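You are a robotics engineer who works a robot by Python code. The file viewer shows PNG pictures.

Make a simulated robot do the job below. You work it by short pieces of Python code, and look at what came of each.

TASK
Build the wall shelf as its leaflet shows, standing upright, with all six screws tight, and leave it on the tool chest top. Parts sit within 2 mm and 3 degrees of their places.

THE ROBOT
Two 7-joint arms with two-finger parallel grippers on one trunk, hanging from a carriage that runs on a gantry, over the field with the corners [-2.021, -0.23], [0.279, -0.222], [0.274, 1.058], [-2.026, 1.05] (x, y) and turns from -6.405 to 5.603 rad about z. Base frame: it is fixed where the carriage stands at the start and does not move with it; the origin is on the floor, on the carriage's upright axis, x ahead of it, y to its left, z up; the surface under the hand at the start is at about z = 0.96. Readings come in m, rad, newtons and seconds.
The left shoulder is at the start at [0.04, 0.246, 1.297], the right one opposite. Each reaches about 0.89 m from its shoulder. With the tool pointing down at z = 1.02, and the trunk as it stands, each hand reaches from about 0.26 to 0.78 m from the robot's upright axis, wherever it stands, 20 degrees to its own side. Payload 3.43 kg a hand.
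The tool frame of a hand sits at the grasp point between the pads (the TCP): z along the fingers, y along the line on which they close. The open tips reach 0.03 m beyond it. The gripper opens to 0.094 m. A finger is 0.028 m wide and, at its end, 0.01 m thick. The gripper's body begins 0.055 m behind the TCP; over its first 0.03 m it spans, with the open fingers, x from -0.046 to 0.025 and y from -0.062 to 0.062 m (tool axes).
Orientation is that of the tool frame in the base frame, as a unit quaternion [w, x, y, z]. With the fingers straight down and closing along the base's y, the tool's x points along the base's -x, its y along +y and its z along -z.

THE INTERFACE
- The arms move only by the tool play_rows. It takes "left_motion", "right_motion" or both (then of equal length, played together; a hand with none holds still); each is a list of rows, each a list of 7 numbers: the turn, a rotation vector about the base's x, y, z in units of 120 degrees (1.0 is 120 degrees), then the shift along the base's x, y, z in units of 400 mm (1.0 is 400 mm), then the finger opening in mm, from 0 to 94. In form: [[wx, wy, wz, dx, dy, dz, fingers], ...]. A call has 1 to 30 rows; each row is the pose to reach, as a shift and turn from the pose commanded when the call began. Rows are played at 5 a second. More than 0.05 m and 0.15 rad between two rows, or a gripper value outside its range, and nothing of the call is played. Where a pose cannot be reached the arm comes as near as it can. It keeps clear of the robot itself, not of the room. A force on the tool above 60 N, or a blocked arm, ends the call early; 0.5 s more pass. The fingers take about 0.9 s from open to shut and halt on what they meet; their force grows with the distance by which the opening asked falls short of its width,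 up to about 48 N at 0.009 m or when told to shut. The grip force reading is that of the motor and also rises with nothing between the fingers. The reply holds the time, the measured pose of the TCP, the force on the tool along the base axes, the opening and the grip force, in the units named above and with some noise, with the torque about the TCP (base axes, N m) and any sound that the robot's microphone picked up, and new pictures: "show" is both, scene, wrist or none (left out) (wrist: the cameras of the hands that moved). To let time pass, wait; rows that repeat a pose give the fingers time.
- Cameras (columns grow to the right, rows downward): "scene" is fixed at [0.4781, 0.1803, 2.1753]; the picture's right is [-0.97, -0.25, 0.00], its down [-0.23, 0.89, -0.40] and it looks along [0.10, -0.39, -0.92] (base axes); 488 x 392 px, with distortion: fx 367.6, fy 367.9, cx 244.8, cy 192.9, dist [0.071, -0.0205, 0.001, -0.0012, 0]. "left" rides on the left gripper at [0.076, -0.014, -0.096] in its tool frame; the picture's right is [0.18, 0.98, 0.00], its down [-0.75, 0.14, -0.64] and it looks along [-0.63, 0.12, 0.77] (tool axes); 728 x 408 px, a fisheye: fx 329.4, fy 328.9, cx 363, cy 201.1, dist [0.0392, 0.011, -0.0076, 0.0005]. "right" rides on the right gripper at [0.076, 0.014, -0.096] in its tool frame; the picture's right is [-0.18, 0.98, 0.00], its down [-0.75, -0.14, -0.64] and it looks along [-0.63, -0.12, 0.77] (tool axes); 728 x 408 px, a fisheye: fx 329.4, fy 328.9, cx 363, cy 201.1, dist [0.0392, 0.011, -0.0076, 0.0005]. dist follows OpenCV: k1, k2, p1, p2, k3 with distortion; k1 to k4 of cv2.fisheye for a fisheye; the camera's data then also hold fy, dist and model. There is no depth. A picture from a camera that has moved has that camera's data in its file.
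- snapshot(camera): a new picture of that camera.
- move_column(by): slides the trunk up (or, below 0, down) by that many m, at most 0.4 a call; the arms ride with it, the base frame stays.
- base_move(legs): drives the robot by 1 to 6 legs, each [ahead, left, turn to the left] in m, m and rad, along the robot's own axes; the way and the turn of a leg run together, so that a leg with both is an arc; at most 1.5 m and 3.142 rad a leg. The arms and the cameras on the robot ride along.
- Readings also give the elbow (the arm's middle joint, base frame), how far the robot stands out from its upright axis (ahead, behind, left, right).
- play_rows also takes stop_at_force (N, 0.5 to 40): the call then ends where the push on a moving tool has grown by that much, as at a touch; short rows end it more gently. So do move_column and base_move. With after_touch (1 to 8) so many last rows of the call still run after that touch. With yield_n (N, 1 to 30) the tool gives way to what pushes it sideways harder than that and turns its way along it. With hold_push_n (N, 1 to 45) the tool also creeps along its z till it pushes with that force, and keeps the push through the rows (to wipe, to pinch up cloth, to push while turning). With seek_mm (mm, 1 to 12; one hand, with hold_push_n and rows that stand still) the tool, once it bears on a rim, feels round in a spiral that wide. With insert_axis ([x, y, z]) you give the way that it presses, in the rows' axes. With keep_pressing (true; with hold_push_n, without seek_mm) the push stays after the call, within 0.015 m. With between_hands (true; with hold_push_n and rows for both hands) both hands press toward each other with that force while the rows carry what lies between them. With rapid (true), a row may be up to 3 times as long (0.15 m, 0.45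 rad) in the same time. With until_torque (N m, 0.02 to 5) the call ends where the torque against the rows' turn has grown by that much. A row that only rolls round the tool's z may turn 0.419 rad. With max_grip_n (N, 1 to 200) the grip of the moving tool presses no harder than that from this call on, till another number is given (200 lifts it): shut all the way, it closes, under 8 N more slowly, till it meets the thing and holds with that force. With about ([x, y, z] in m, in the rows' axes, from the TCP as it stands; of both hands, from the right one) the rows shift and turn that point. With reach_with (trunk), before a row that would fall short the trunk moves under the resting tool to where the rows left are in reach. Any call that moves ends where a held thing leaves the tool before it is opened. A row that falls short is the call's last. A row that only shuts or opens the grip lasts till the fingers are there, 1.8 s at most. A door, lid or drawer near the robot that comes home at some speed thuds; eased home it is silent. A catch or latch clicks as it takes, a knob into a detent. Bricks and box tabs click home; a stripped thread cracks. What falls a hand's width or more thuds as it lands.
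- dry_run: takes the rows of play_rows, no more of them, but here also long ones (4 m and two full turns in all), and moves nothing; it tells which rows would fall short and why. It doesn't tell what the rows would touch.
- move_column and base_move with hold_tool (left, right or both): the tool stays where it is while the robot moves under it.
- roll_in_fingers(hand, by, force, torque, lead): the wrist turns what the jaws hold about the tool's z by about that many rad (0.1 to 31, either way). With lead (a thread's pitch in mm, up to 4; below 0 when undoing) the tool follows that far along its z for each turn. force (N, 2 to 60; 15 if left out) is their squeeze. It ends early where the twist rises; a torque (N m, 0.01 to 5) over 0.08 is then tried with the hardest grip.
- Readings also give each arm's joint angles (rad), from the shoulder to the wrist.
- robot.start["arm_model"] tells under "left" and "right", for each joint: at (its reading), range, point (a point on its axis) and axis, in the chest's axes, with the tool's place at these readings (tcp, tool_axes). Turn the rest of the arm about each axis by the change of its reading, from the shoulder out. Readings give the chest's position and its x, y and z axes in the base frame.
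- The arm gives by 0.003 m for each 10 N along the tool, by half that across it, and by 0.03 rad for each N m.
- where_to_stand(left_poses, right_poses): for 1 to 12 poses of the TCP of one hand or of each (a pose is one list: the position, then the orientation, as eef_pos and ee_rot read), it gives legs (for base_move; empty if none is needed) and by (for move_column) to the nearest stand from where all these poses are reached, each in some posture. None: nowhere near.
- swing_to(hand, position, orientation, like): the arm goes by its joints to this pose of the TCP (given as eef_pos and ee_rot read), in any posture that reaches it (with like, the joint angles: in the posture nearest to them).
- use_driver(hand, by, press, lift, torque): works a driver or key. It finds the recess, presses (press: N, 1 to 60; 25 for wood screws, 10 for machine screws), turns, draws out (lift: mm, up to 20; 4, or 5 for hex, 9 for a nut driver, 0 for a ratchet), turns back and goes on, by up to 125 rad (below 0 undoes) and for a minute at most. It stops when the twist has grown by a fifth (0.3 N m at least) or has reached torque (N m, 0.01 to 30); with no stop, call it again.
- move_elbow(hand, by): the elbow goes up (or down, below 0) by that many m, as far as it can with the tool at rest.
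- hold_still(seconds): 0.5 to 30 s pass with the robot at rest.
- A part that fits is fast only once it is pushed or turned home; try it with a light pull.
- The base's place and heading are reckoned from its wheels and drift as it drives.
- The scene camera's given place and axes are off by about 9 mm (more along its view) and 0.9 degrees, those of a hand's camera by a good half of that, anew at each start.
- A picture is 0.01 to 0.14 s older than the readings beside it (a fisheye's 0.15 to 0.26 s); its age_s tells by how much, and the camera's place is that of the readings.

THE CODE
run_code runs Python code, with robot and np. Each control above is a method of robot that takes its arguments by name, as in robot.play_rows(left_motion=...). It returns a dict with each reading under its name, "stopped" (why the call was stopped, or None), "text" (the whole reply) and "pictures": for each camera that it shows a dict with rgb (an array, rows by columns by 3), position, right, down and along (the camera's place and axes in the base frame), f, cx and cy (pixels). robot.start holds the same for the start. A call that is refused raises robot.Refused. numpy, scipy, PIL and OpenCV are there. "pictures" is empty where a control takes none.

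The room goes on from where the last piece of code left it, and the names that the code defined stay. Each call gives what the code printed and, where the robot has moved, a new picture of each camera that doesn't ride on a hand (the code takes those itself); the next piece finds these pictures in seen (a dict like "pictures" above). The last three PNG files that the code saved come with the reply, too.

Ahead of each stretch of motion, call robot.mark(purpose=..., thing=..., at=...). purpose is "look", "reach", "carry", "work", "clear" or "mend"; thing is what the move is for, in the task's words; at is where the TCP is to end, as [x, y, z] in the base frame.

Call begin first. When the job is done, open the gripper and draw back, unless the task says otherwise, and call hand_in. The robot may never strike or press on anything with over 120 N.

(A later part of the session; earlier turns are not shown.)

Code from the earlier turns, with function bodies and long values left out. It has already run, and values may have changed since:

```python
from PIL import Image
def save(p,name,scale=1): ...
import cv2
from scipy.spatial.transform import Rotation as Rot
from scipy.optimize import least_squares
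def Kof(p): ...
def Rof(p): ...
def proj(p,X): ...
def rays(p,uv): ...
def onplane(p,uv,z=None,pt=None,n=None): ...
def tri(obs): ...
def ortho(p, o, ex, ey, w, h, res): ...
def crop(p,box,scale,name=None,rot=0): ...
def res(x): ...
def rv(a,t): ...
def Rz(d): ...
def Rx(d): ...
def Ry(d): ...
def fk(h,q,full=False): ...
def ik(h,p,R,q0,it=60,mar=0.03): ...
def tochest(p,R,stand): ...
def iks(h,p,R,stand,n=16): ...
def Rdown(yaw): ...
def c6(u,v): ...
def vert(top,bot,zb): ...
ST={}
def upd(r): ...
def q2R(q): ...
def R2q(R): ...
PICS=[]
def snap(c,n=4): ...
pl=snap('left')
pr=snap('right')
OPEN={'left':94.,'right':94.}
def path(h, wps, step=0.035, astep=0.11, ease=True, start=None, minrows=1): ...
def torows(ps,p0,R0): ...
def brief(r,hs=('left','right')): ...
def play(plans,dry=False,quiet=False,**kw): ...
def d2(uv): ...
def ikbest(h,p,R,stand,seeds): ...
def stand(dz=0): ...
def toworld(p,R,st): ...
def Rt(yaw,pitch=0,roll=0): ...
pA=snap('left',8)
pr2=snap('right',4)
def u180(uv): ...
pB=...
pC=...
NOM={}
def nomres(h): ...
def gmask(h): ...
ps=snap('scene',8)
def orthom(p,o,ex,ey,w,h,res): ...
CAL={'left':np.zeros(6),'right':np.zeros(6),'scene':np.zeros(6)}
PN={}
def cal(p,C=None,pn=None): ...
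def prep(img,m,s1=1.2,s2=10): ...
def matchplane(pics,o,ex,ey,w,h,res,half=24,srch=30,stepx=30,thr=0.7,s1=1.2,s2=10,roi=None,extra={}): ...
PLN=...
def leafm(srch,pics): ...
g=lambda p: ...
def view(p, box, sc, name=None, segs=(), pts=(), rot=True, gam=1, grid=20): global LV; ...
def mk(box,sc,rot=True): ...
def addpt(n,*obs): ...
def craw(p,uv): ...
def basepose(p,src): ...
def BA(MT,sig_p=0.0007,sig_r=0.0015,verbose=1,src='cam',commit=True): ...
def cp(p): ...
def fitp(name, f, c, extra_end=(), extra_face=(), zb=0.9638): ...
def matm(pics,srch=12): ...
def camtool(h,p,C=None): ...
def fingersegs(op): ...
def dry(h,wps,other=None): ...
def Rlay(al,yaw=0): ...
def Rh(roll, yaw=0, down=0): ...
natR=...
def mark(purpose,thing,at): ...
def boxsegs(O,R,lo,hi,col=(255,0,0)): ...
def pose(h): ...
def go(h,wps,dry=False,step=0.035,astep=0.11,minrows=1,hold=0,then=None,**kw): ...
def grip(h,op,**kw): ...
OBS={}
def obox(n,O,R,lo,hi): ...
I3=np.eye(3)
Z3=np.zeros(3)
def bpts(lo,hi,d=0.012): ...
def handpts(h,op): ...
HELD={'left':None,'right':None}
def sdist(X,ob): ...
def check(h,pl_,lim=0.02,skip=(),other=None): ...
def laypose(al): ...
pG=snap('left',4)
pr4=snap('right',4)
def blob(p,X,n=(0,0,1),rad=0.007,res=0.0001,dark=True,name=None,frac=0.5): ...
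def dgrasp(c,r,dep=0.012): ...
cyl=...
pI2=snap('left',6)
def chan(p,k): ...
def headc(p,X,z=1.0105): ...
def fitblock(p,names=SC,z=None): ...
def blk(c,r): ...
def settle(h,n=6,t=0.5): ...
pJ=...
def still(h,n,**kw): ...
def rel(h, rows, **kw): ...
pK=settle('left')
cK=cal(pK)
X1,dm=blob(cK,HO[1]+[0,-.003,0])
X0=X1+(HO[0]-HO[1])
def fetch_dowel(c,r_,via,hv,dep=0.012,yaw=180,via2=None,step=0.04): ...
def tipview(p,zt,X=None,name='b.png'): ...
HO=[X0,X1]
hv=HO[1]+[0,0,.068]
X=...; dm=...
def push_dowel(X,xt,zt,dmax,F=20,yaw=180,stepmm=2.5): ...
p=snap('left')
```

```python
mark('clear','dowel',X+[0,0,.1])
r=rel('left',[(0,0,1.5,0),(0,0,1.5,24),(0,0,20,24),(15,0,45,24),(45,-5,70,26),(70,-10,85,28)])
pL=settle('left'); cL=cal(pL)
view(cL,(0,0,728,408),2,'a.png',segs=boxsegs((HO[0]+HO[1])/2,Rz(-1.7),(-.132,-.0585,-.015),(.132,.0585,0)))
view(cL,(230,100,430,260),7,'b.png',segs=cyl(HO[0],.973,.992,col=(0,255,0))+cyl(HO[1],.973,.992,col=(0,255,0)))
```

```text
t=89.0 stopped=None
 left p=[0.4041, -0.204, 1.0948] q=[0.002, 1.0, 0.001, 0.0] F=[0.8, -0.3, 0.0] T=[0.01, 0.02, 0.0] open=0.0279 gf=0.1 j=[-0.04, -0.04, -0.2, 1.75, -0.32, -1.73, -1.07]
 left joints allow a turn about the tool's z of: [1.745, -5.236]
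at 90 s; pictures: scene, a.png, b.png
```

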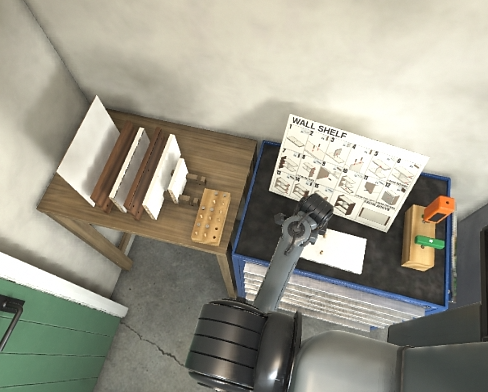

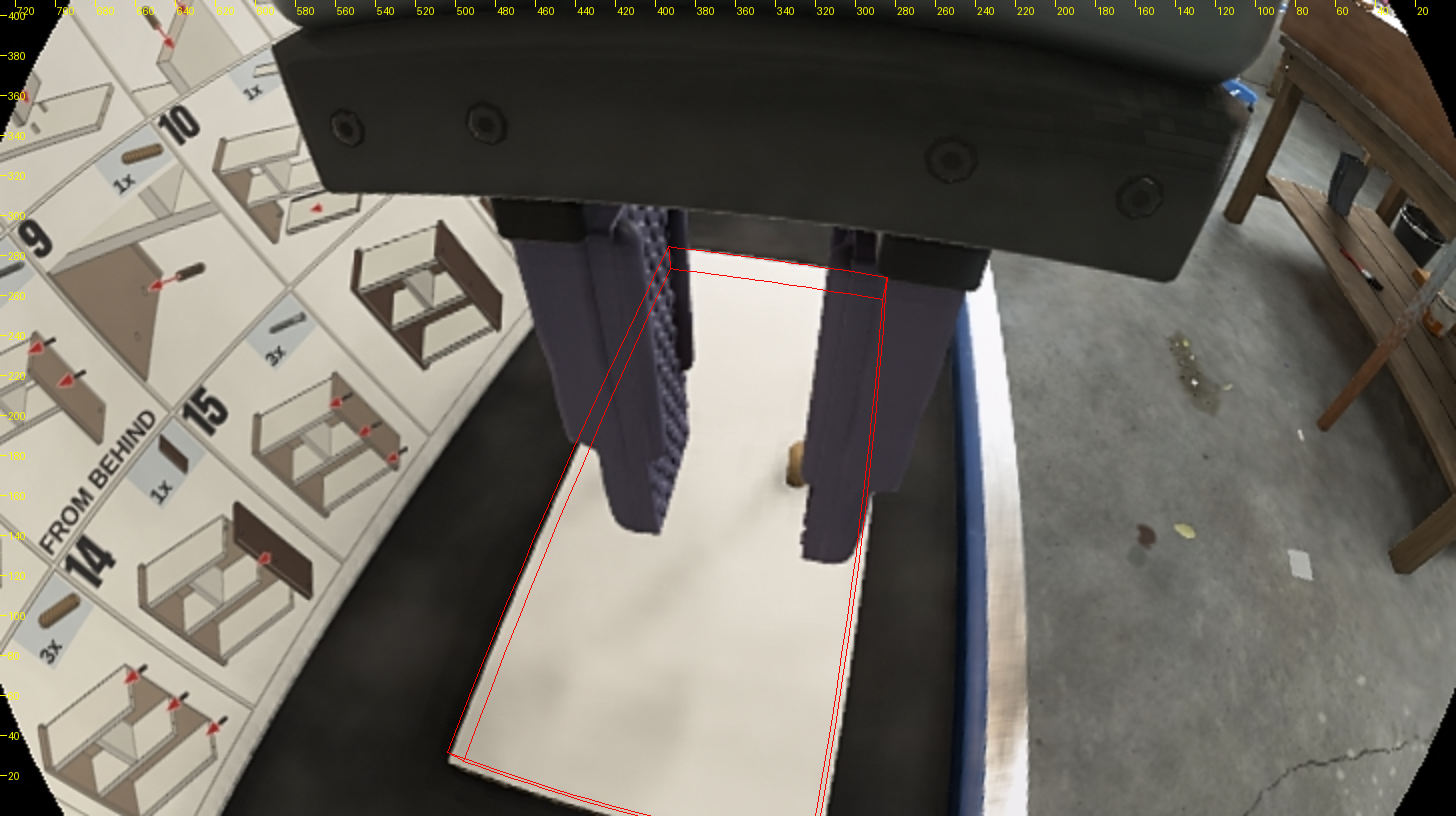

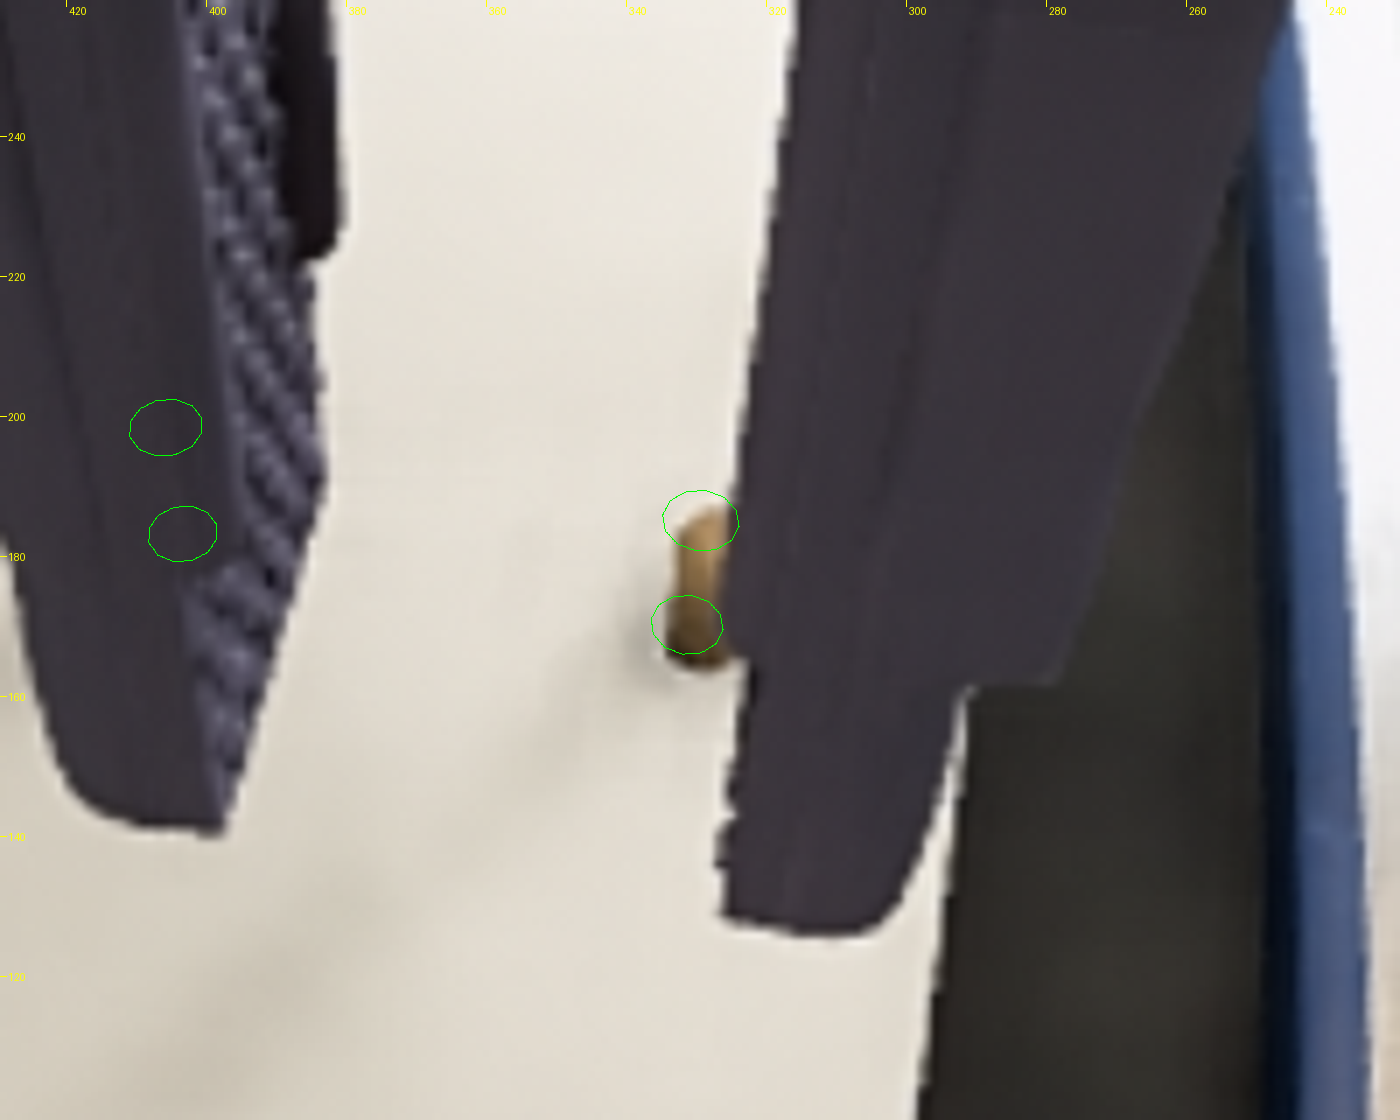

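```python
def handmask(p):
    h=p['cam']; op=p['st'][h+'_opening']; m=np.full((408,728),255,np.uint8); ct=camtool(h,p); o=op/2
    for sg in(1,-1):
        for lo,hi in [((-.015,o-.003,0),(.015,o+.011,.031)),((-.015,o-.003,-.045),(.015,o+.017,.002)),((-.02,o,-.055),(.02,o+.022,-.038))]:
            X=bpts(lo,hi,0.01)*[1,sg,1]; cv2.fillConvexPoly(m,cv2.convexHull(proj(ct,X).astype(np.int32)),0)
    poly=[(160,816),(195,690),(285,525),(700,580),(1135,612),(1200,780),(1200,816)] if h=='left' else [(225,816),(280,650),(325,530),(700,490),(1040,450),(1120,620),(1175,816)]
    cv2.fillPoly(m,[(np.array(poly)/2).astype(np.int32)],0); m=cv2.erode(m,np.ones((5,5),np.uint8))
    yy,xx=np.mgrid[:408,:728]; m[np.hypot(xx-363,yy-201)>358]=0; m[:2]=0; m[-2:]=0
    return m
def orthom(p,o,ex,ey,w,h,res):
    W=int(w/res);H=int(h/res)
    gx,gy=np.meshgrid(np.arange(W)*res,np.arange(H)*res)
    X=np.array(o)[None]+gx.reshape(-1,1)*np.array(ex)[None]+gy.reshape(-1,1)*np.array(ey)[None]
    uv=proj(p,X).astype(np.float32); u,v=uv[:,0].reshape(H,W),uv[:,1].reshape(H,W)
    m=handmask(p) if p['cam']!='scene' else np.full(p['rgb'].shape[:2],255,np.uint8)
    return cv2.remap(p['rgb'],u,v,cv2.INTER_CUBIC),cv2.remap(m,u,v,cv2.INTER_NEAREST),uv.reshape(H,W,2)
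pI2['settled']=True
for q in (pr2,pr4): q['settled']=True
SET=[q for q in PICS if q.get('settled') and q['cam']=='left']; print([(q['id'],q['st']['time_s']) for q in SET])
# leaflet mosaic in leaflet coordinates, from the adjusted views
o,ex,ey=PLN['leaf']; LRES=0.0005
acc=0;wt=0
for q,w in ((pA,3),(pB,3),(pr,1),(pl,1),(pC,1.5),(pr2,.05),(ps,.02)):
    im,m,_=orthom(cp(q),o,ex,ey,0.43,0.305,LRES)
    if q is pr2: m[300:,:330]=0
    g_=prep(im,m,1.2,16); g_/=np.percentile(np.abs(g_[m>0]),97); ww=cv2.GaussianBlur(cv2.erode(m,np.ones((15,15),np.uint8)).astype(np.float32)/255,(0,0),3)*w*(m>0)
    acc=acc+g_*ww; wt=wt+ww
LMAP=(acc/np.maximum(wt,1e-6)).astype(np.float32); LFR=(o.copy(),ex.copy(),ey.copy())
Image.fromarray(np.clip(LMAP*110+150,0,255).astype(np.uint8)).save('a.png')
def leafobs(c,half=26,srch=14,stp=34,thr=0.72):
    o,ex,ey=LFR; im,m,uv=orthom(c,o,ex,ey,0.43,0.305,LRES); G=prep(im,m,1.5,16); H,W=G.shape; out=[]
    for y in range(half+srch+2,H-half-srch-2,stp):
        for x in range(half+srch+2,W-half-srch-2,stp):
            if m[y-half:y+half+1,x-half:x+half+1].min()==0: continue
            cc=cv2.matchTemplate(LMAP[y-half-srch:y+half+srch+1,x-half-srch:x+half+srch+1],G[y-half:y+half+1,x-half:x+half+1],cv2.TM_CCOEFF_NORMED)
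            _,mx,_,(a,b)=cv2.minMaxLoc(cc)
            if mx<thr or a in(0,cc.shape[1]-1) or b in(0,cc.shape[0]-1): continue
            hx=cc[b,a-1]-2*mx+cc[b,a+1]; hy=cc[b-1,a]-2*mx+cc[b+1,a]; hxy=(cc[b+1,a+1]+cc[b-1,a-1]-cc[b+1,a-1]-cc[b-1,a+1])/4
            Hh=np.array([[hx,hxy],[hxy,hy]]); ev=np.linalg.eigvalsh(Hh)
            if ev[1]>0.15*ev[0]: continue
            dd=-np.linalg.solve(Hh,[(cc[b,a+1]-cc[b,a-1])/2,(cc[b+1,a]-cc[b-1,a])/2])
            out.append((*(o+ex*(x+a-srch+dd[0])*LRES+ey*(y+b-srch+dd[1])*LRES),*uv[y,x]))
    return np.array(out)
def locate(p,sp=0.003,sr=0.005):
    pn=np.zeros(6)
    for it in range(2):
        M=leafobs(cal(p,pn=pn),srch=14 if it==0 else 5)
        if len(M)<4: return None,len(M),None
        f=lambda x:np.r_[(proj(cal(p,pn=x),M[:,:3])-M[:,3:]).ravel()/0.25,x[:3]/sr,x[3:]/sp]
        o=least_squares(f,pn,loss='soft_l1',x_scale=.001); pn=o.x
    return pn,len(M),np.sqrt(np.median(o.fun[:-6]**2))*.25
def tcpof(c):
    h=c['cam']; cc=CAL[h]; Rn=Rof(c)@Rot.from_rotvec(cc[:3]).as_matrix().T; pn=c['position']-Rn@cc[3:]; R=Rn@NOM[h]['R'].T
    return pn-R@NOM[h]['p'],R
for q in SET+[pr2,pr4]:
    pn,n,e=locate(q)
    if pn is None: print(q['id'],'no leaflet',n); continue
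    h=q['cam']; t,R=tcpof(cal(q,pn=pn)); t0,R0=tcpof(cal(q))
    print(q['id'],h,n,round(e,2),'vis-cam',np.round((t-t0)*1000,1),np.round(pn[:3]*1000,1),'vis-read',np.round((t-q['st'][h+'_eef_pos'])*1000,1),np.round(Rot.from_matrix(R@q2R(q['st'][h+'_ee_rot']).T).as_rotvec()*1000,1))
```

```text
[(19, 48.6), (20, 53.7), (23, 76.0), (24, 83.6), (26, 89.5)]
19 no leaflet 2
20 left 35 0.07 vis-cam [ 1.3 -2.5 -1.3] [-4.3 -1.2  5.3] vis-read [ 2.8 -1.9 -0.5] [-4.3  0.2  2.6]
23 left 37 0.06 vis-cam [ 1.1 -1.  -0.5] [-3.2 -0.2  4.7] vis-read [2.2 0.5 0.9] [-3.9 -1.6  3.3]
24 left 37 0.05 vis-cam [ 0.4 -1.  -1.2] [-1.2 -0.5  1.3] vis-read [ 1.7 -0.6 -0.7] [-3.3  1.4  3.2]
26 left 75 0.07 vis-cam [-0.1 -1.4 -0.4] [-3.4 -1.3  4.7] vis-read [ 0.8 -1.1 -1.3] [-0.1 -0.5  3.4]
3 right 260 0.07 vis-cam [0.5 0.1 0.3] [ 0.7  0.6 -0.4] vis-read [1.5 0.5 1.4] [-1.4  0.2  0.7]
15 right 305 0.06 vis-cam [0.4 0.1 0.4] [ 0.5  0.6 -0.5] vis-read [1.3 0.5 1.4] [-1.6  0.   0.7]
at 90 s; pictures: a.png
```

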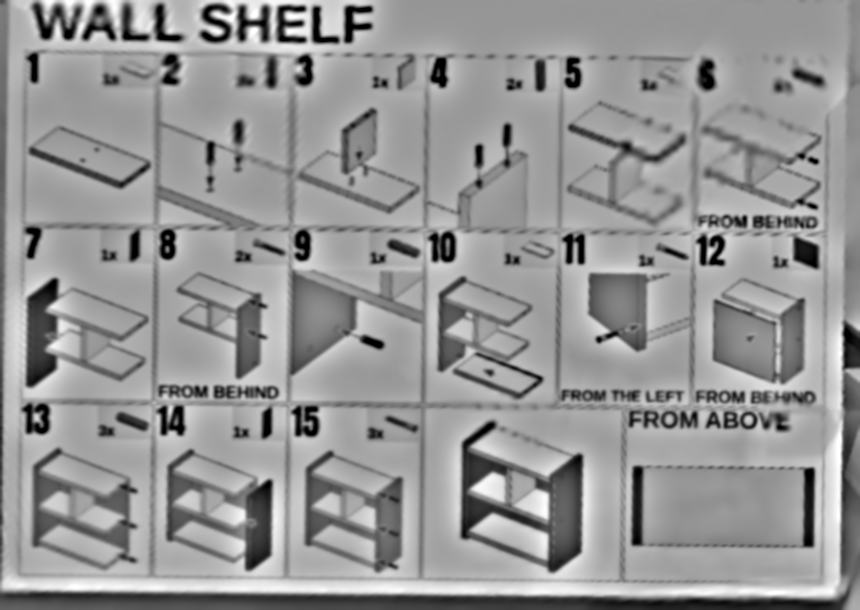

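```python
def loc(p,**k):
    pn,n,e=locate(p,**k)
    if pn is None: print('no leaflet',n); return cal(p)
    PN[p['id']]=pn; print('located',p['cam'],n,round(e,2),np.round(pn*1000,1)); return cal(p,pn=pn)
Rg=Rt(-90,45); gv=np.array([0.8545,-0.2477,1.0812])
pre=gv-Rg[:,2]*0.05
wp=[((0.62,-0.18,1.15),Rt(225,20),30),(pre+[-.03,.01,.015],Rg,30),(pre,Rg,30)]
PL=path('left',wp,step=0.04,astep=0.13); check('left',PL+path('left',[(gv,Rg,30)],start=PL[-1][:2],step=.01)); d=play({'left':PL},dry=True)
if 'short' not in d['text']:
    mark('reach','divider',gv)
    r=play({'left':PL}); pM=settle('left'); print((pose('left')[0]-pre)*1000)
    S=sum([boxsegs(*OBS[k]) for k in ('div','top','s1')],[])
    view(cal(pM),(150,0,550,300),3.5,'a.png',segs=S)
```

```text
rows 22 close: {('tip', 'div'): (0.007, 18), ('fing', 'top'): (0.013, 21), ('fing', 'div'): (0.0079, 21), ('body', 'top'): (0.0072, 21)}
dry(16 rows): every row is in reach
t=94.5 stopped=None
 left p=[0.8512, -0.2123, 1.1166] q=[0.27, 0.654, 0.652, -0.271] F=[-0.6, 0.7, 0.2] T=[-0.03, -0.02, -0.03] open=0.0293 gf=0.0 j=[0.91, -0.03, 1.76, 1.5, 0.81, -1.41, -2.57]
 left joints allow a turn about the tool's z of: [4.363, -6.283]
[-0.7752  1.2824 -0.9465]
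at 95 s; pictures: scene, a.png
```

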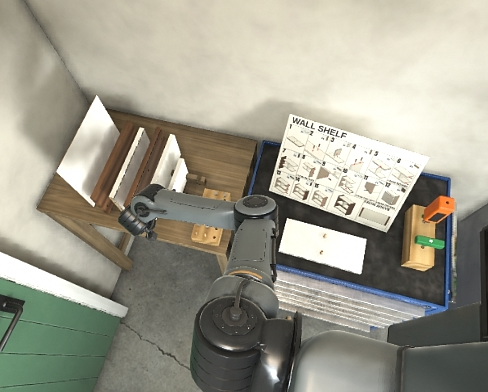

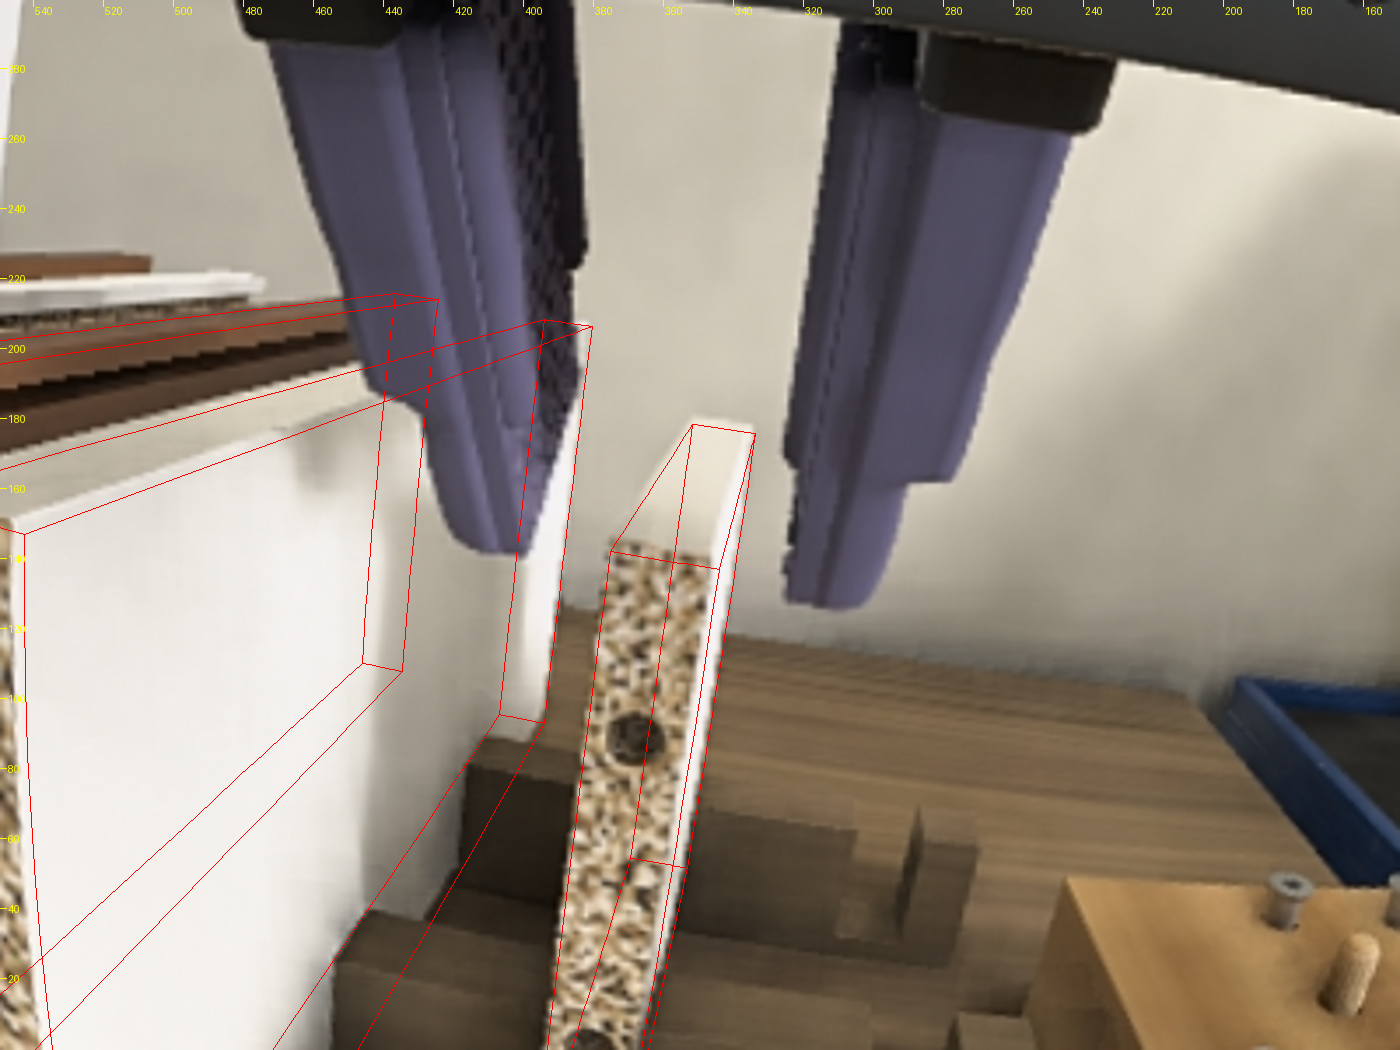

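```python
gv=np.array([0.8547,-0.2477,1.082])
r=go('left',[(gv,Rg,28)],step=0.02,hold=1,then=0)
pN=settle('left'); tp,tR=pose('left'); print((tp-gv)*1000)
DIV=(np.array([0.8547,-0.3065,0.964]),I3,(-.0075,-.05875,0),(.0075,.05875,.118))
view(cal(pN),(280,0,440,260),5,'a.png',segs=boxsegs(*DIV))
```

```text
t=96.9 stopped=None
 left p=[0.854, -0.2496, 1.0829] q=[0.27, 0.654, 0.652, -0.271] F=[-0.4, 0.9, -0.2] T=[-0.01, 0.01, 0.07] open=0.0143 gf=47.5 j=[0.99, 0.03, 1.91, 1.32, 0.65, -1.23, -2.54]
 left_mean force: [0.08, -0.12, 0.13]
 right_mean force: [-0.05, 0.11, 0.28]
 left joints allow a turn about the tool's z of: [4.189, -6.283]
[-0.6381 -0.3979  0.3605]
at 97 s; pictures: scene, a.png
```

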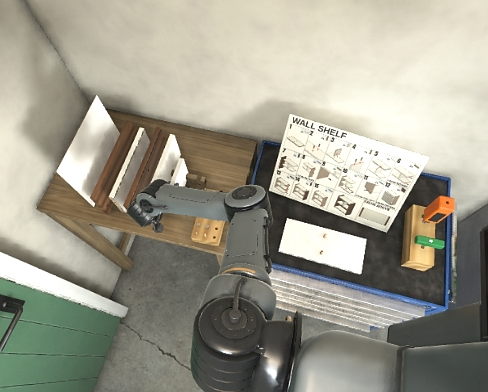

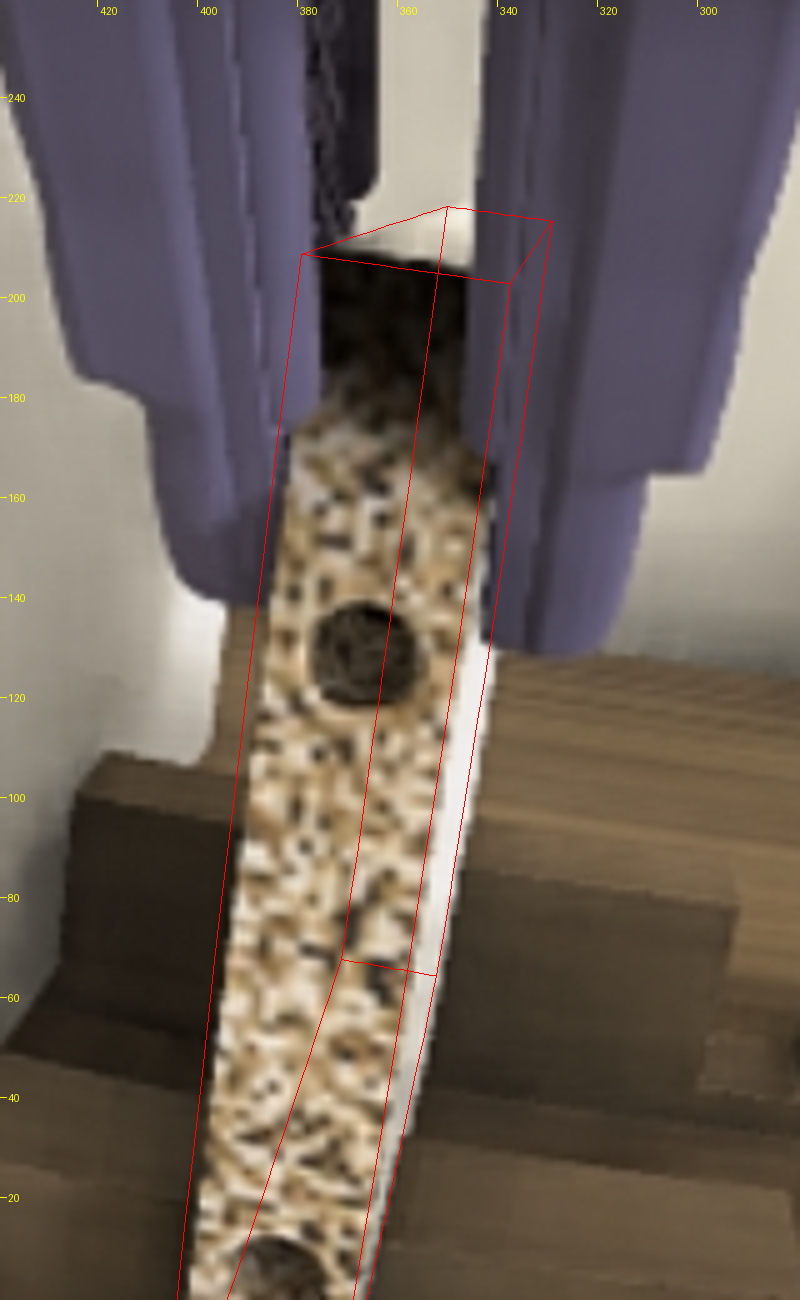

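```python
def T4(p,R):
    M=np.eye(4); M[:3,:3]=R; M[:3,3]=p; return M
inv=np.linalg.inv
def app(T,X): return np.atleast_2d(X)@T[:3,:3].T+T[:3,3]
TH=0.015; LS=0.264; DM=0.118; DS=0.130; HD=0.1175; OV=0.010
PART=dict(mid=((-LS/2,0,-TH),(LS/2,DM,0)),div=((-TH/2,0,0),(TH/2,DM,HD)),top=((-LS/2,0,HD),(LS/2,DS,HD+TH)),bot=((-LS/2,0,-HD-2*TH),(LS/2,DS,-HD-TH)),
          s1=((-LS/2-TH,0,-HD-2*TH-OV),(-LS/2,DS,HD+TH+OV)),s2=((LS/2,0,-HD-2*TH-OV),(LS/2+TH,DS,HD+TH+OV)),back=((-.1365,.121,-HD-TH-.005),(.1365,.124,HD+.005)))
Tdiv=T4([0.8543,-0.3652,0.9645],np.array([[-1.,0,0],[0,0,1],[0,1,0]]).T)
INH=inv(T4(tp,tR))@Tdiv; print(INH)
HELD['left']=app(INH,bpts(*PART['div'])); OBS.pop('div')
Ro=Rh(0,25,20); Co=np.array([0.10,-0.075,1.03]); to=Co-Ro@NOM['right']['p']; print(to,Ro.T)
st=stand(); t1=to+[-.04,.03,.16]
b=ikbest('right',t1,Ro,st,natR+[np.array([0.,.3,0,1.7,0,0,0])]); print(b)
q0=np.array(ST['right_joint angles'])
for f in np.linspace(0,1,11):
    p_,R_=toworld(*fk('right',q0+f*(b[1]-q0)),st); print(p_,R_[:,2],toworld(fk('right',q0+f*(b[1]-q0),True)[2][3],I3,st)[0])
print(onplane(cp(pr),d2((400,95)),1.1),tri([(cp(pr),d2((400,95))),(cp(pr2),d2((500,36)))]),tri([(cp(pr),d2((300,160))),(cp(pr2),d2((385,82)))]))
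```

```text
[[-0.0042 -0.7072  0.707   0.0006]
 [-1.      0.0006 -0.0053  0.0008]
 [ 0.0033 -0.707  -0.7072  0.1661]
 [ 0.      0.      0.      1.    ]]
[ 0.1361 -0.1863  1.0688] [[-0.1445  0.31   -0.9397]
 [ 0.9063  0.4226  0.    ]
 [ 0.3971 -0.8517 -0.342 ]]
(np.float64(0.21437501596457187), array([-0.096 ,  1.0934, -1.1143,  2.2989,  0.7079, -0.3399,  0.4854]))
[-0.0484 -0.2302  1.6   ] [ 0.0015 -0.0002 -1.    ] [-0.1545  0.0588  1.8701]
[-0.0886 -0.2464  1.5479] [ 0.1144 -0.0712 -0.9909] [-0.198   0.0681  1.8401]
[-0.1117 -0.2544  1.49  ] [ 0.2401 -0.1512 -0.9589] [-0.2361  0.0787  1.8036]
[-0.117  -0.256   1.4316] [ 0.3675 -0.241  -0.8982] [-0.2677  0.0901  1.7615]
[-0.1059 -0.2526  1.3777] [ 0.4821 -0.34   -0.8075] [-0.2919  0.1019  1.7149]
[-0.0818 -0.2454  1.3322] [ 0.5678 -0.4456 -0.6922] [-0.3082  0.1136  1.6651]
[-0.0493 -0.2351  1.2968] [ 0.6114 -0.5535 -0.5655] [-0.3161  0.1248  1.6134]
[-0.0128 -0.2218  1.2711] [ 0.6067 -0.6571 -0.4473] [-0.3155  0.1353  1.5612]
[ 0.0242 -0.2051  1.2531] [ 0.5577 -0.748  -0.3598] [-0.3066  0.1447  1.5101]
[ 0.0604 -0.1837  1.2398] [ 0.4799 -0.8163 -0.3216] [-0.2898  0.1529  1.4612]
[ 0.0961 -0.1563  1.2288] [ 0.3971 -0.8516 -0.342 ] [-0.2659  0.1598  1.4158]
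[[-0.1901 -0.1856  1.1   ]] (array([-0.3167, -0.2098,  0.8615]), [array([-0.4, -0.6]), array([0.2, 0.4])]) (array([-0.5781, -0.2483,  0.6905]), [array([-4.1, -4.5]), array([3. , 3.6])])
at 97 s; pictures: none, as the robot has not moved
```

```python
from scipy.ndimage import map_coordinates
def rayhit(o,D,T,lo,hi,eps=0.0004):
    # does the segment o -> o+D pass through the (shrunk) box?
    Ti=inv(T); o2=app(Ti,o)[0]; D2=D@Ti[:3,:3].T; D2=np.where(np.abs(D2)<1e-12,1e-12,D2)
    a=(np.array(lo)+eps-o2)/D2; b=(np.array(hi)-eps-o2)/D2
    t0=np.minimum(a,b).max(1); t1=np.maximum(a,b).min(1); return (t0<t1)&(t0<0.995)&(t1>0)
def handboxes(h,T,op):
    o=op/2; sg=-1 if h=='left' else 1
    B=[((-.016,o-.002,-.055),(.016,o+.017,.032)),((-.016,-o-.017,-.055),(.016,-o+.002,.032)),((-.048,-.066,-.14),(.03,.066,-.05)),((.03,sg*.014-.028,-.145),(.108,sg*.014+.028,-.075)),((-.06,-.06,-.3),(.06,.06,-.135))]
    return [(T,lo,hi) for lo,hi in B]
def edgepts(boxes,d=0.004,m=0.003):
    P_=[];D_=[];E_=[]
    for bi,(lo,hi) in enumerate(boxes):
        for k,(a,b,_) in enumerate(boxsegs(Z3,I3,lo,hi)):
            L=np.linalg.norm(b-a)
            if L<0.008: continue
            n=max(2,int((L-2*m)/d)+1); t=np.linspace(m,L-m,n); u=(b-a)/L
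            P_.append(a+t[:,None]*u); D_.append(np.tile(u,(n,1))); E_+=[bi*12+k]*n
    return np.vstack(P_),np.vstack(D_),np.array(E_)
def edgeobs(c,T,boxes,srch,occ=(),ming=2.5,d=0.004):
    Pm,Dm,E=edgepts(boxes,d); X=app(T,Pm); o=np.array(c['position']); vis=np.ones(len(X),bool)
    for lo,hi in boxes: vis&=~rayhit(o,X-o,T,lo,hi)
    for T2,lo,hi in occ: vis&=~rayhit(o,X-o,T2,lo,hi,0)
    uv=proj(c,X); tn=proj(c,X+0.0005*Dm@T[:3,:3].T)-uv; ln=np.linalg.norm(tn,axis=1); tn/=ln[:,None]; nr=np.c_[-tn[:,1],tn[:,0]]
    H,W=c['rgb'].shape[:2]; vis&=(uv[:,0]>4)&(uv[:,0]<W-5)&(uv[:,1]>4)&(uv[:,1]<H-5)&(ln>0.08)&(((X-o)@c['along'])>0)
    if c['cam']!='scene':
        m=handmask(c); ii=np.clip(np.round(uv).astype(int),0,[W-1,H-1]); vis&=m[ii[:,1],ii[:,0]]>0
    idx=np.where(vis)[0]
    if len(idx)==0: return None
    ss=np.arange(-srch-1,srch+1.01,0.25); al=np.array([-2,-1,0,1,2.])
    G=uv[idx,None,None]+ss[None,:,None,None]*nr[idx,None,None]+al[None,None,:,None]*tn[idx,None,None]
    im=(c['rgb']/255.)**1.0*255
    pr_=np.stack([map_coordinates(im[...,k],[G[...,1],G[...,0]],order=1,mode='nearest').mean(2) for k in range(3)],-1)
    gr=np.linalg.norm(pr_[:,4:]-pr_[:,:-4],axis=2)/1.73; s2=ss[2:-2]
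    out=[]
    for a,i in enumerate(idx):
        w=gr[a]*np.exp(-0.5*(s2/(srch*0.9))**2); k=np.argmax(w)
        while 0<k<len(s2)-1 and max(gr[a,k-1],gr[a,k+1])>gr[a,k]: k+=1 if gr[a,k+1]>gr[a,k-1] else -1
        if k<2 or k>len(s2)-3 or gr[a,k]<ming: continue
        lo_,hi_=max(0,k-4),min(len(s2),k+5); ww=np.maximum(gr[a,lo_:hi_]-0.6*gr[a,k],0); off=(ww*s2[lo_:hi_]).sum()/ww.sum()
        out.append((*Pm[i],*(uv[i]+off*nr[i]),*nr[i],min(1,gr[a,k]/15),E[i]))
    return np.array(out) if out else None
def dT(x,T,c0):
    R=Rot.from_rotvec(x[:3]).as_matrix(); return T4(c0-R@c0+x[3:6],R)@T
def fitedges(views,T,boxes,sig=(.02,.02,.02,.005,.005,.005),srch=(6,3,2),pts=(),verbose=True,axes=None,d=0.004):
    # views: list of (camera, occluders[, fixed transform in front of T]); pts: (camera, model point, uv)
    c0=app(T,(np.array([b[0] for b in boxes]).min(0)+np.array([b[1] for b in boxes]).max(0))/2)[0]; x=np.zeros(6); A=I3 if axes is None else axes
    def full(x): return dT(np.r_[A@x[:3],A@x[3:]],T,c0)
    for s_ in srch:
        OB=[(v[0],edgeobs(v[0],full(x),boxes,s_,v[1],d=d)) for v in views]; OB=[(c,o) for c,o in OB if o is not None]
        def f(x,parts=False):
            Tn=full(x); e=[((proj(c,app(Tn,o[:,:3]))-o[:,3:5])*o[:,5:7]).sum(1) for c,o in OB]
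            if parts: return e
            return np.concatenate([a*o[:,7]/0.5 for a,(c,o) in zip(e,OB)]+[(proj(c,app(Tn,X))[0]-uv)/0.12 for c,X,uv in pts]+[x/np.array(sig)])
        o=least_squares(f,x,loss='cauchy',f_scale=1.5,x_scale=.001); x=o.x
    if verbose:
        print('delta (mrad,mm)',np.round(x*1000,1),'sd',np.round(np.sqrt(np.diag(inv(o.jac.T@o.jac)))*1000,2),[(len(a),round(float(np.median(np.abs(a))),2)) for a in f(x,True)])
        if len(pts): print('pts',[np.round(proj(c,app(full(x),X))[0]-uv,1).tolist() for c,X,uv in pts])
    global LASTOB; LASTOB=[(c,o,e) for (c,o),e in zip(OB,f(x,True))]
    return full(x)
def segsT(T,names,col=(255,0,0)): return sum([boxsegs(T[:3,3],T[:3,:3],*(PART[n] if isinstance(n,str) else n),col) for n in names],[])
def show(T): print(np.round(T[:3,3],4),'rotvec deg',np.round(np.degrees(Rot.from_matrix(T[:3,:3]).as_rotvec()),2))
p24=PICS[24]; cL=loc(pL); c24=loc(p24); cJ=loc(pJ)
TS=T4([0.333,-0.2825,0.973],Rz(-1.7))
for c in (cL,c24,cJ):
    T=fitedges([(c,[])],TS,[PART['mid']],sig=(.001,.001,.03,.005,.005,.003)); show(T)
    c_,o_,e_=LASTOB[0]; print({int(k):(int((o_[:,8]==k).sum()),round(float(np.median(e_[o_[:,8]==k])),2)) for k in np.unique(o_[:,8])})
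    if c is cL: TSL=T
    if c is c24: print('hole in shelf frame',app(inv(T),blob(c,np.r_[HO[1][:2],T[2,3]])[0]))
    if c is cJ: print('holes in shelf frame',[app(inv(T),blob(c,(*X,T[2,3]))[0]) for X in [(0.3354,-0.2505),(0.3369,-0.193)]])
```

```text
located left 75 0.07 [-3.4 -1.3  4.7 -0.2 -0.7 -0.3]
located left 37 0.05 [-1.2 -0.5  1.3  0.4 -0.8 -1.2]
located left 35 0.07 [-4.3 -1.2  5.3  1.1 -1.7 -1.2]
delta (mrad,mm) [ 0.1 15.5 -2.9  1.8 -0.5 -0.4] sd [1.   1.43 1.93 0.12 0.15 0.15] [(91, 0.23)]
[ 0.3348 -0.283   0.9726] rotvec deg [-0.01  0.89 -1.87]
{1: (30, 0.07), 3: (23, -0.06), 5: (10, 0.38), 6: (14, 0.02), 7: (11, -0.33), 10: (3, 0.21)}
delta (mrad,mm) [ 0.   0.3 -2.5 -0.1 -1.5 -1.7] sd [1.   0.95 0.86 5.   0.17 0.11] [(80, 0.07)]
[ 0.3328 -0.284   0.9713] rotvec deg [ 0.    0.02 -1.84]
{1: (46, -0.0), 3: (34, -0.02)}
hole in shelf frame [[-0.0008  0.0881 -0.    ]]
delta (mrad,mm) [-0.  -0.   2.6 -0.8  0.4 -2. ] sd [1.   0.96 1.   0.38 0.05 0.13] [(73, 0.1)]
[ 0.3324 -0.2821  0.971 ] rotvec deg [-0.   -0.   -1.55]
{1: (21, -0.0), 3: (45, -0.01), 6: (7, -0.01)}
holes in shelf frame [array([[0.0026, 0.0301, 0.    ]]), array([[0.0026, 0.0881, 0.    ]])]
at 97 s; pictures: none, as the robot has not moved
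```

```python
for L_ in (0.264,0.265,0.266,0.267,0.268):
    T=fitedges([(cL,[])],TS,[((-L_/2,0,-TH),(L_/2,DM,0))],sig=(.002,.002,.03,.005,.005,.003),srch=(6,3,2,1.5)); print(L_); show(T)
    c_,o_,e_=LASTOB[0]; print({int(k):(int((o_[:,8]==k).sum()),round(float(np.median(e_[o_[:,8]==k])),2)) for k in np.unique(o_[:,8])})
for q in (pr4,pG): pass
# the shelf in the scene picture and in the resting right camera, hole against both ends
c4=cal(PICS[16],pn=PN.get(pr2['id'])) if PICS[16]['cam']=='right' else None
print([(q['id'],q['cam']) for q in PICS])
```

```text
delta (mrad,mm) [ 0.4 15.5 -2.9  1.8 -0.5 -0.4] sd [2.01 1.45 1.93 0.12 0.15 0.16] [(91, 0.23)]
0.264
[ 0.3348 -0.283   0.9726] rotvec deg [ 0.01  0.89 -1.87]
{1: (30, 0.07), 3: (23, -0.06), 5: (10, 0.38), 6: (14, 0.03), 7: (11, -0.33), 10: (3, 0.21)}
delta (mrad,mm) [ 0.3 11.8 -2.2  1.3 -0.6 -0.7] sd [2.   1.42 1.84 0.12 0.14 0.16] [(91, 0.23)]
0.265
[ 0.3343 -0.2831  0.9723] rotvec deg [ 0.01  0.67 -1.83]
{1: (30, 0.04), 3: (23, -0.06), 5: (10, 0.44), 6: (14, 0.03), 7: (11, -0.36), 10: (3, 0.18)}
delta (mrad,mm) [ 0.3  8.  -1.6  0.8 -0.6 -1. ] sd [1.99 1.39 1.73 0.13 0.14 0.15] [(92, 0.18)]
0.266
[ 0.3338 -0.2831  0.972 ] rotvec deg [ 0.01  0.46 -1.79]
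{1: (31, 0.01), 3: (23, -0.03), 5: (10, 0.51), 6: (14, 0.02), 7: (11, -0.39), 10: (3, 0.15)}
delta (mrad,mm) [ 0.3  4.2 -0.7  0.3 -0.6 -1.3] sd [1.99 1.38 1.69 0.13 0.13 0.15] [(92, 0.17)]
0.267
[ 0.3333 -0.2831  0.9717] rotvec deg [ 0.01  0.24 -1.74]
{1: (31, 0.02), 3: (23, -0.03), 5: (10, 0.57), 6: (14, 0.01), 7: (11, -0.4), 10: (3, 0.12)}
delta (mrad,mm) [ 0.1  1.   0.1 -0.2 -0.7 -1.5] sd [1.96 1.19 1.65 0.13 0.13 0.15] [(92, 0.18)]
0.268
[ 0.3328 -0.2832  0.9715] rotvec deg [ 0.01  0.06 -1.69]
{1: (31, 0.01), 3: (23, -0.05), 5: (10, 0.64), 6: (14, -0.02), 7: (11, -0.41), 10: (3, 0.08)}
[(0, 'left'), (1, 'right'), (2, 'left'), (3, 'right'), (4, 'left'), (5, 'left'), (6, 'left'), (7, 'scene'), (8, 'right'), (9, 'left'), (10, 'left'), (11, 'left'), (12, 'left'), (13, 'left'), (14, 'right'), (15, 'right'), (16, 'scene'), (17, 'left'), (18, 'left'), (19, 'left'), (20, 'left'), (21, 'left'), (22, 'left'), (23, 'left'), (24, 'left'), (25, 'left'), (26, 'left'), (27, 'left'), (28, 'left')]
at 97 s; pictures: none, as the robot has not moved
```

```python
LS=0.268; HD=0.1185
def mkparts():
    global PART
    PART=dict(mid=((-LS/2,0,-TH),(LS/2,DM,0)),div=((-TH/2,0,0),(TH/2,DM,HD)),top=((-LS/2,0,HD),(LS/2,DS,HD+TH)),bot=((-LS/2,0,-HD-2*TH),(LS/2,DS,-HD-TH)),
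          s1=((-LS/2-TH,0,-HD-2*TH-OV),(-LS/2,DS,HD+TH+OV)),s2=((LS/2,0,-HD-2*TH-OV),(LS/2+TH,DS,HD+TH+OV)),back=((-.138,.121,-HD-TH-.005),(.138,.124,HD+.005)))
mkparts()
TS=T4([0.3328,-0.2832,0.9715],Rz(-1.7))
Tdiv=T4([0.8543,-0.3662,0.9645],np.array([[-1.,0,0],[0,0,1],[0,1,0]]).T); tp,tR=pose('left'); INH=inv(T4(tp,tR))@Tdiv
HELD['left']=app(INH,bpts(*PART['div']))
OBS['mid']=(TS[:3,3],TS[:3,:3],*map(np.array,PART['mid']))
Th=T4([0,0,.029],I3)@TS@inv(INH); hp,hR=Th[:3,3],Th[:3,:3]; print(hp,hR.T)
def spin(R,d): return R@Rz(d)
wp=[(tp+[0,0,.075],tR,0),((0.74,-0.22,1.17),spin(tR,20),0),((0.55,-0.18,1.17),spin(tR,100),0),(hp+[.04,0,.03],hR,0),(hp,hR,0)]
print(Rot.from_matrix(spin(tR,90)@Rt(180).T).as_rotvec(),spin(tR,90)[:,0])
PL=path('left',wp,step=0.035,astep=0.15*.95); check('left',PL); d=play({'left':PL},dry=True)
```

```text
[ 0.3365 -0.1654  1.1186] [[-0.0252 -0.7067  0.707 ]
 [-0.9995  0.0303 -0.0053]
 [-0.0176 -0.7068 -0.7072]]
[-0.7855  0.0015 -0.0053] [ 1.     -0.0053  0.0006]
rows 28 close: {('held', 'comb'): (-0.0165, 0)}
dry(28 rows): every row is in reach
at 97 s; pictures: scene
```

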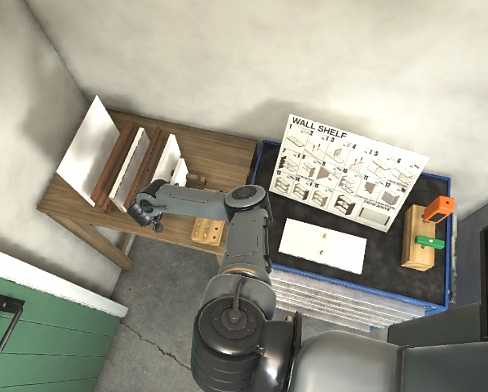

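```python
mark('look','divider and dowels',to)
r=upd(robot.swing_to(hand='right',position=[float(x) for x in t1],orientation=R2q(Ro),like=[float(x) for x in b[1]])); brief(r)
PR=path('right',[(to+[0,.01,.04],Ro,10),(to,Ro,0)],step=0.02); check('right',PR)
PL=path('left',wp,step=0.035,astep=0.14)
d=play({'left':PL,'right':PR},dry=True)
if 'short' not in d['text']:
    mark('carry','divider',hp)
    r=play({'left':PL,'right':PR})
    pO=settle('left'); pP=snap('right',6); pP['settled']=True
    cO=loc(pO); cP=loc(pP); tp,tR=tcpof(cO); print((tp-hp)*1000)
    Td=T4(tp,tR)@INH
    S=segsT(Td,['div'])+segsT(TS,['mid'],(0,255,0))
    view(cO,(0,0,728,408),2,'a.png',segs=S); view(cP,(0,0,728,408),2,'b.png',segs=S,rot=True)
```

```text
Traceback (most recent call last):
  File "code57", line 3, in <module>
    r=upd(robot.swing_to(hand='right',position=[float(x) for x in t1],orientation=R2q(Ro),like=[float(x) for x in b[1]])); brief(r)
          ~~~~~~~~~~~~~~^^^^^^^^^^^^^^^^^^^^^^^^^^^^^^^^^^^^^^^^^^^^^^^^^^^^^^^^^^^^^^^^^^^^^^^^^^^^^^^^^^^^^^^^^^^^^^^^
Refused: it found no way there; nothing moved
at 97 s; pictures: scene
```

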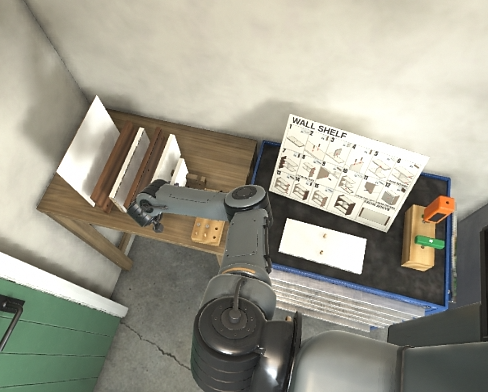

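```python
print(b[1])
wr=[((-0.06,-0.22,1.45),Rt(-82,20),70),((0.0,-0.2,1.30),Rt(-72,48),40),(t1,Ro,20),(to+[0,.01,.04],Ro,5),(to,Ro,0)]
PR=path('right',wr,step=0.03); check('right',PR)
d=play({'right':PR},dry=True)
d=play({'left':PL,'right':PR},dry=True)
```

```text
[-0.096   1.0934 -1.1143  2.2989  0.7079 -0.3399  0.4854]
rows 22 close: {}
dry(22 rows): right hand would fall short: row 13, 14, 15, 16, 17, 18, 19, 20, 21, 22 (row 13: joint 1 at its end (1 is at the shoulder); short by 0.016 m and 0.052 rad; another posture of the arm reaches the last pose; with reach_with the robot looks for a place from which the rows are in reach)
dry(28 rows): left hand would fall short: row 7, 8, 9, 10, 11, 12, 13, 14, 15, 16, 17, 18, 19, 20, 21, 22, 23, 24, 25, 26, 27, 28 (row 7: the arm would meet the robot's body; short by 0.019 m and 0.122 rad; another posture of the arm reaches the last pose; with reach_with the robot looks for a place from which the rows are in reach)
right hand would fall short: row 13, 14, 15, 16, 17, 18, 19, 20, 21, 22, 23, 24, 25, 26, 27, 28 (row 13: joint 1 at its end (1 is at the shoulder); short by 0.016 m and 0.052 rad; another posture of the arm reaches the last pose; with reach_with the robot looks for a place from which the rows are in reach)
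at 97 s; pictures: scene
```

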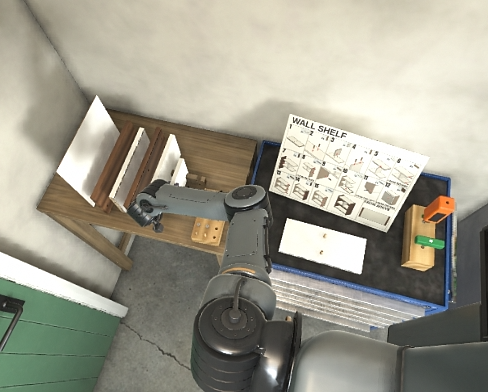

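```python
print(ST['left_elbow'],ST['left_joint angles'])
V_={
'a':wp,
'b':[(tp+[0,0,.075],tR,0),((0.76,-0.20,1.16),spin(tR,10),0),((0.55,-0.16,1.13),spin(tR,90),0),(hp+[.04,0,.02],hR,0),(hp,hR,0)],
'c':[(tp+[0,0,.075],tR,0),((0.76,-0.24,1.16),tR,0),((0.55,-0.22,1.14),spin(tR,60),0),(hp+[.04,-.01,.02],spin(tR,170),0),(hp,hR,0)],
'd':[(tp+[0,0,.075],tR,0),((0.79,-0.18,1.17),tR,0),((0.6,-0.12,1.14),spin(tR,60),0),(hp+[.06,.01,.02],spin(tR,165),0),(hp,hR,0)]}
tp,tR=pose('left')
for k,w in V_.items():
    for a_ in (0.14,0.1425,0.13):
        print(k,a_,end=' '); d=play({'left':path('left',w,step=0.035,astep=a_)},dry=True)
```

```text
[0.5558, -0.1151, 1.4045] [0.988, 0.033, 1.908, 1.323, 0.649, -1.229, -2.541]
a 0.14 dry(29 rows): every row is in reach
a 0.1425 dry(28 rows): every row is in reach
a 0.13 dry(30 rows): every row is in reach
b 0.14 dry(29 rows): left hand would fall short: row 8, 9, 10, 11, 12, 13, 14, 15, 16, 17, 18, 19, 20, 21, 22, 23, 24, 25, 26, 27, 28, 29 (row 8: the arm would meet the robot's body; short by 0.01 m and 0.07 rad; another posture of the arm reaches the last pose; with reach_with the robot looks for a place from which the rows are in reach)
b 0.1425 dry(29 rows): left hand would fall short: row 8 (row 8: the arm would meet the robot's body; short by 0.011 m and 0.07 rad; another posture of the arm reaches the last pose; with reach_with the robot looks for a place from which the rows are in reach)
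b 0.13 dry(31 rows): left hand would fall short: row 9, 10, 11, 12, 13, 14, 15, 16, 17, 18, 19, 20, 21, 22, 23, 24, 25, 26, 27, 28, 29, 30 (row 9: the arm would meet the robot's body; short by 0.019 m and 0.122 rad; another posture of the arm reaches the last pose; with reach_with the robot looks for a place from which the rows are in reach)
c 0.14 dry(29 rows): left hand would fall short: row 8, 9, 10, 11, 12, 13, 14, 15, 16, 17, 18, 19, 20, 21, 22, 23, 24, 25, 26, 27, 28, 29 (row 8: joint 2, 7 at its end (1 is at the shoulder); short by 0.018 m and 0.087 rad; another posture of the arm reaches the last pose; with reach_with the robot looks for a place from which the rows are in reach)
c 0.1425 dry(29 rows): left hand would fall short: row 8, 9, 10, 11, 12, 13, 14, 15, 16, 17, 18, 19, 20, 21, 22, 23, 24, 25, 26, 27, 28, 29 (row 8: joint 2, 7 at its end (1 is at the shoulder); short by 0.017 m and 0.087 rad; another posture of the arm reaches the last pose; with reach_with the robot looks for a place from which the rows are in reach)
c 0.13 dry(31 rows): left hand would fall short: row 8, 9, 10, 11, 12, 13, 14, 15, 16, 17, 18, 19, 20, 21, 22, 23, 24, 25, 26, 27, 28, 29, 30 (row 8: joint 2, 7 at its end (1 is at the shoulder); short by 0.011 m and 0.052 rad; another posture of the arm reaches the last pose; with reach_with the robot looks for a place from which the rows are in reach)
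d 0.14 dry(29 rows): every row is in reach
d 0.1425 dry(29 rows): every row is in reach
d 0.13 dry(31 rows): left hand would fall short: row 13 (row 13: the arm would meet the robot's body; short by 0.012 m and 0.07 rad; another posture of the arm reaches the last pose; with reach_with the robot looks for a place from which the rows are in reach)
at 97 s; pictures: scene
```

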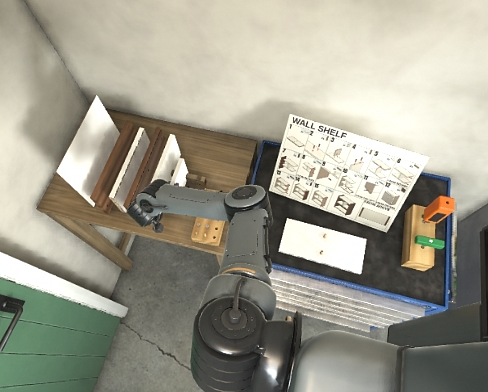

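```python
def swingcheck(h,q0,q1,op,**k):
    st=stand(); PL=[(*toworld(*fk(h,q0+f*(q1-q0)),st),op) for f in np.linspace(0,1,21)]
    print('path',[np.round(a[0],2).tolist() for a in PL[::4]]); check(h,PL,**k)
st=stand()
lift=tp+[-.02,.01,.15]
q0,e=ik('left',*tochest(lift,tR,st),np.array(ST['left_joint angles'])); print(q0,e)
bl=ikbest('left',hp+[.01,0,.04],hR,st,[np.array([0,0.2,-.3,1.7,0,-1,-2.6])]); print(bl)
swingcheck('left',q0,bl[1],15,lim=0.04)
print(play({'left':path('left',[(tp+[0,0,.06],tR,0),(lift,tR,0)])},dry=True)['text'])
for t_,R_ in [((0.05,-0.12,1.2),Ro),((0.0,-0.10,1.25),Rh(0,15,35)),((0.10,-0.12,1.15),Ro)]:
    b=ikbest('right',t_,R_,st,natR+[np.array([0.,.3,0,1.7,0,0,0])]); print(b); swingcheck('right',np.array(ST['right_joint angles']),b[1],94,lim=.06)
```

```text
[ 0.6433 -0.0724  1.1389  1.7264  1.2117 -1.6805 -2.3584] 4.022720792704771e-05
None
Traceback (most recent call last):
  File "code60", line 9, in <module>
    swingcheck('left',q0,bl[1],15,lim=0.04)
                         ~~^^^
TypeError: 'NoneType' object is not subscriptable
at 97 s; pictures: none, as the robot has not moved
```

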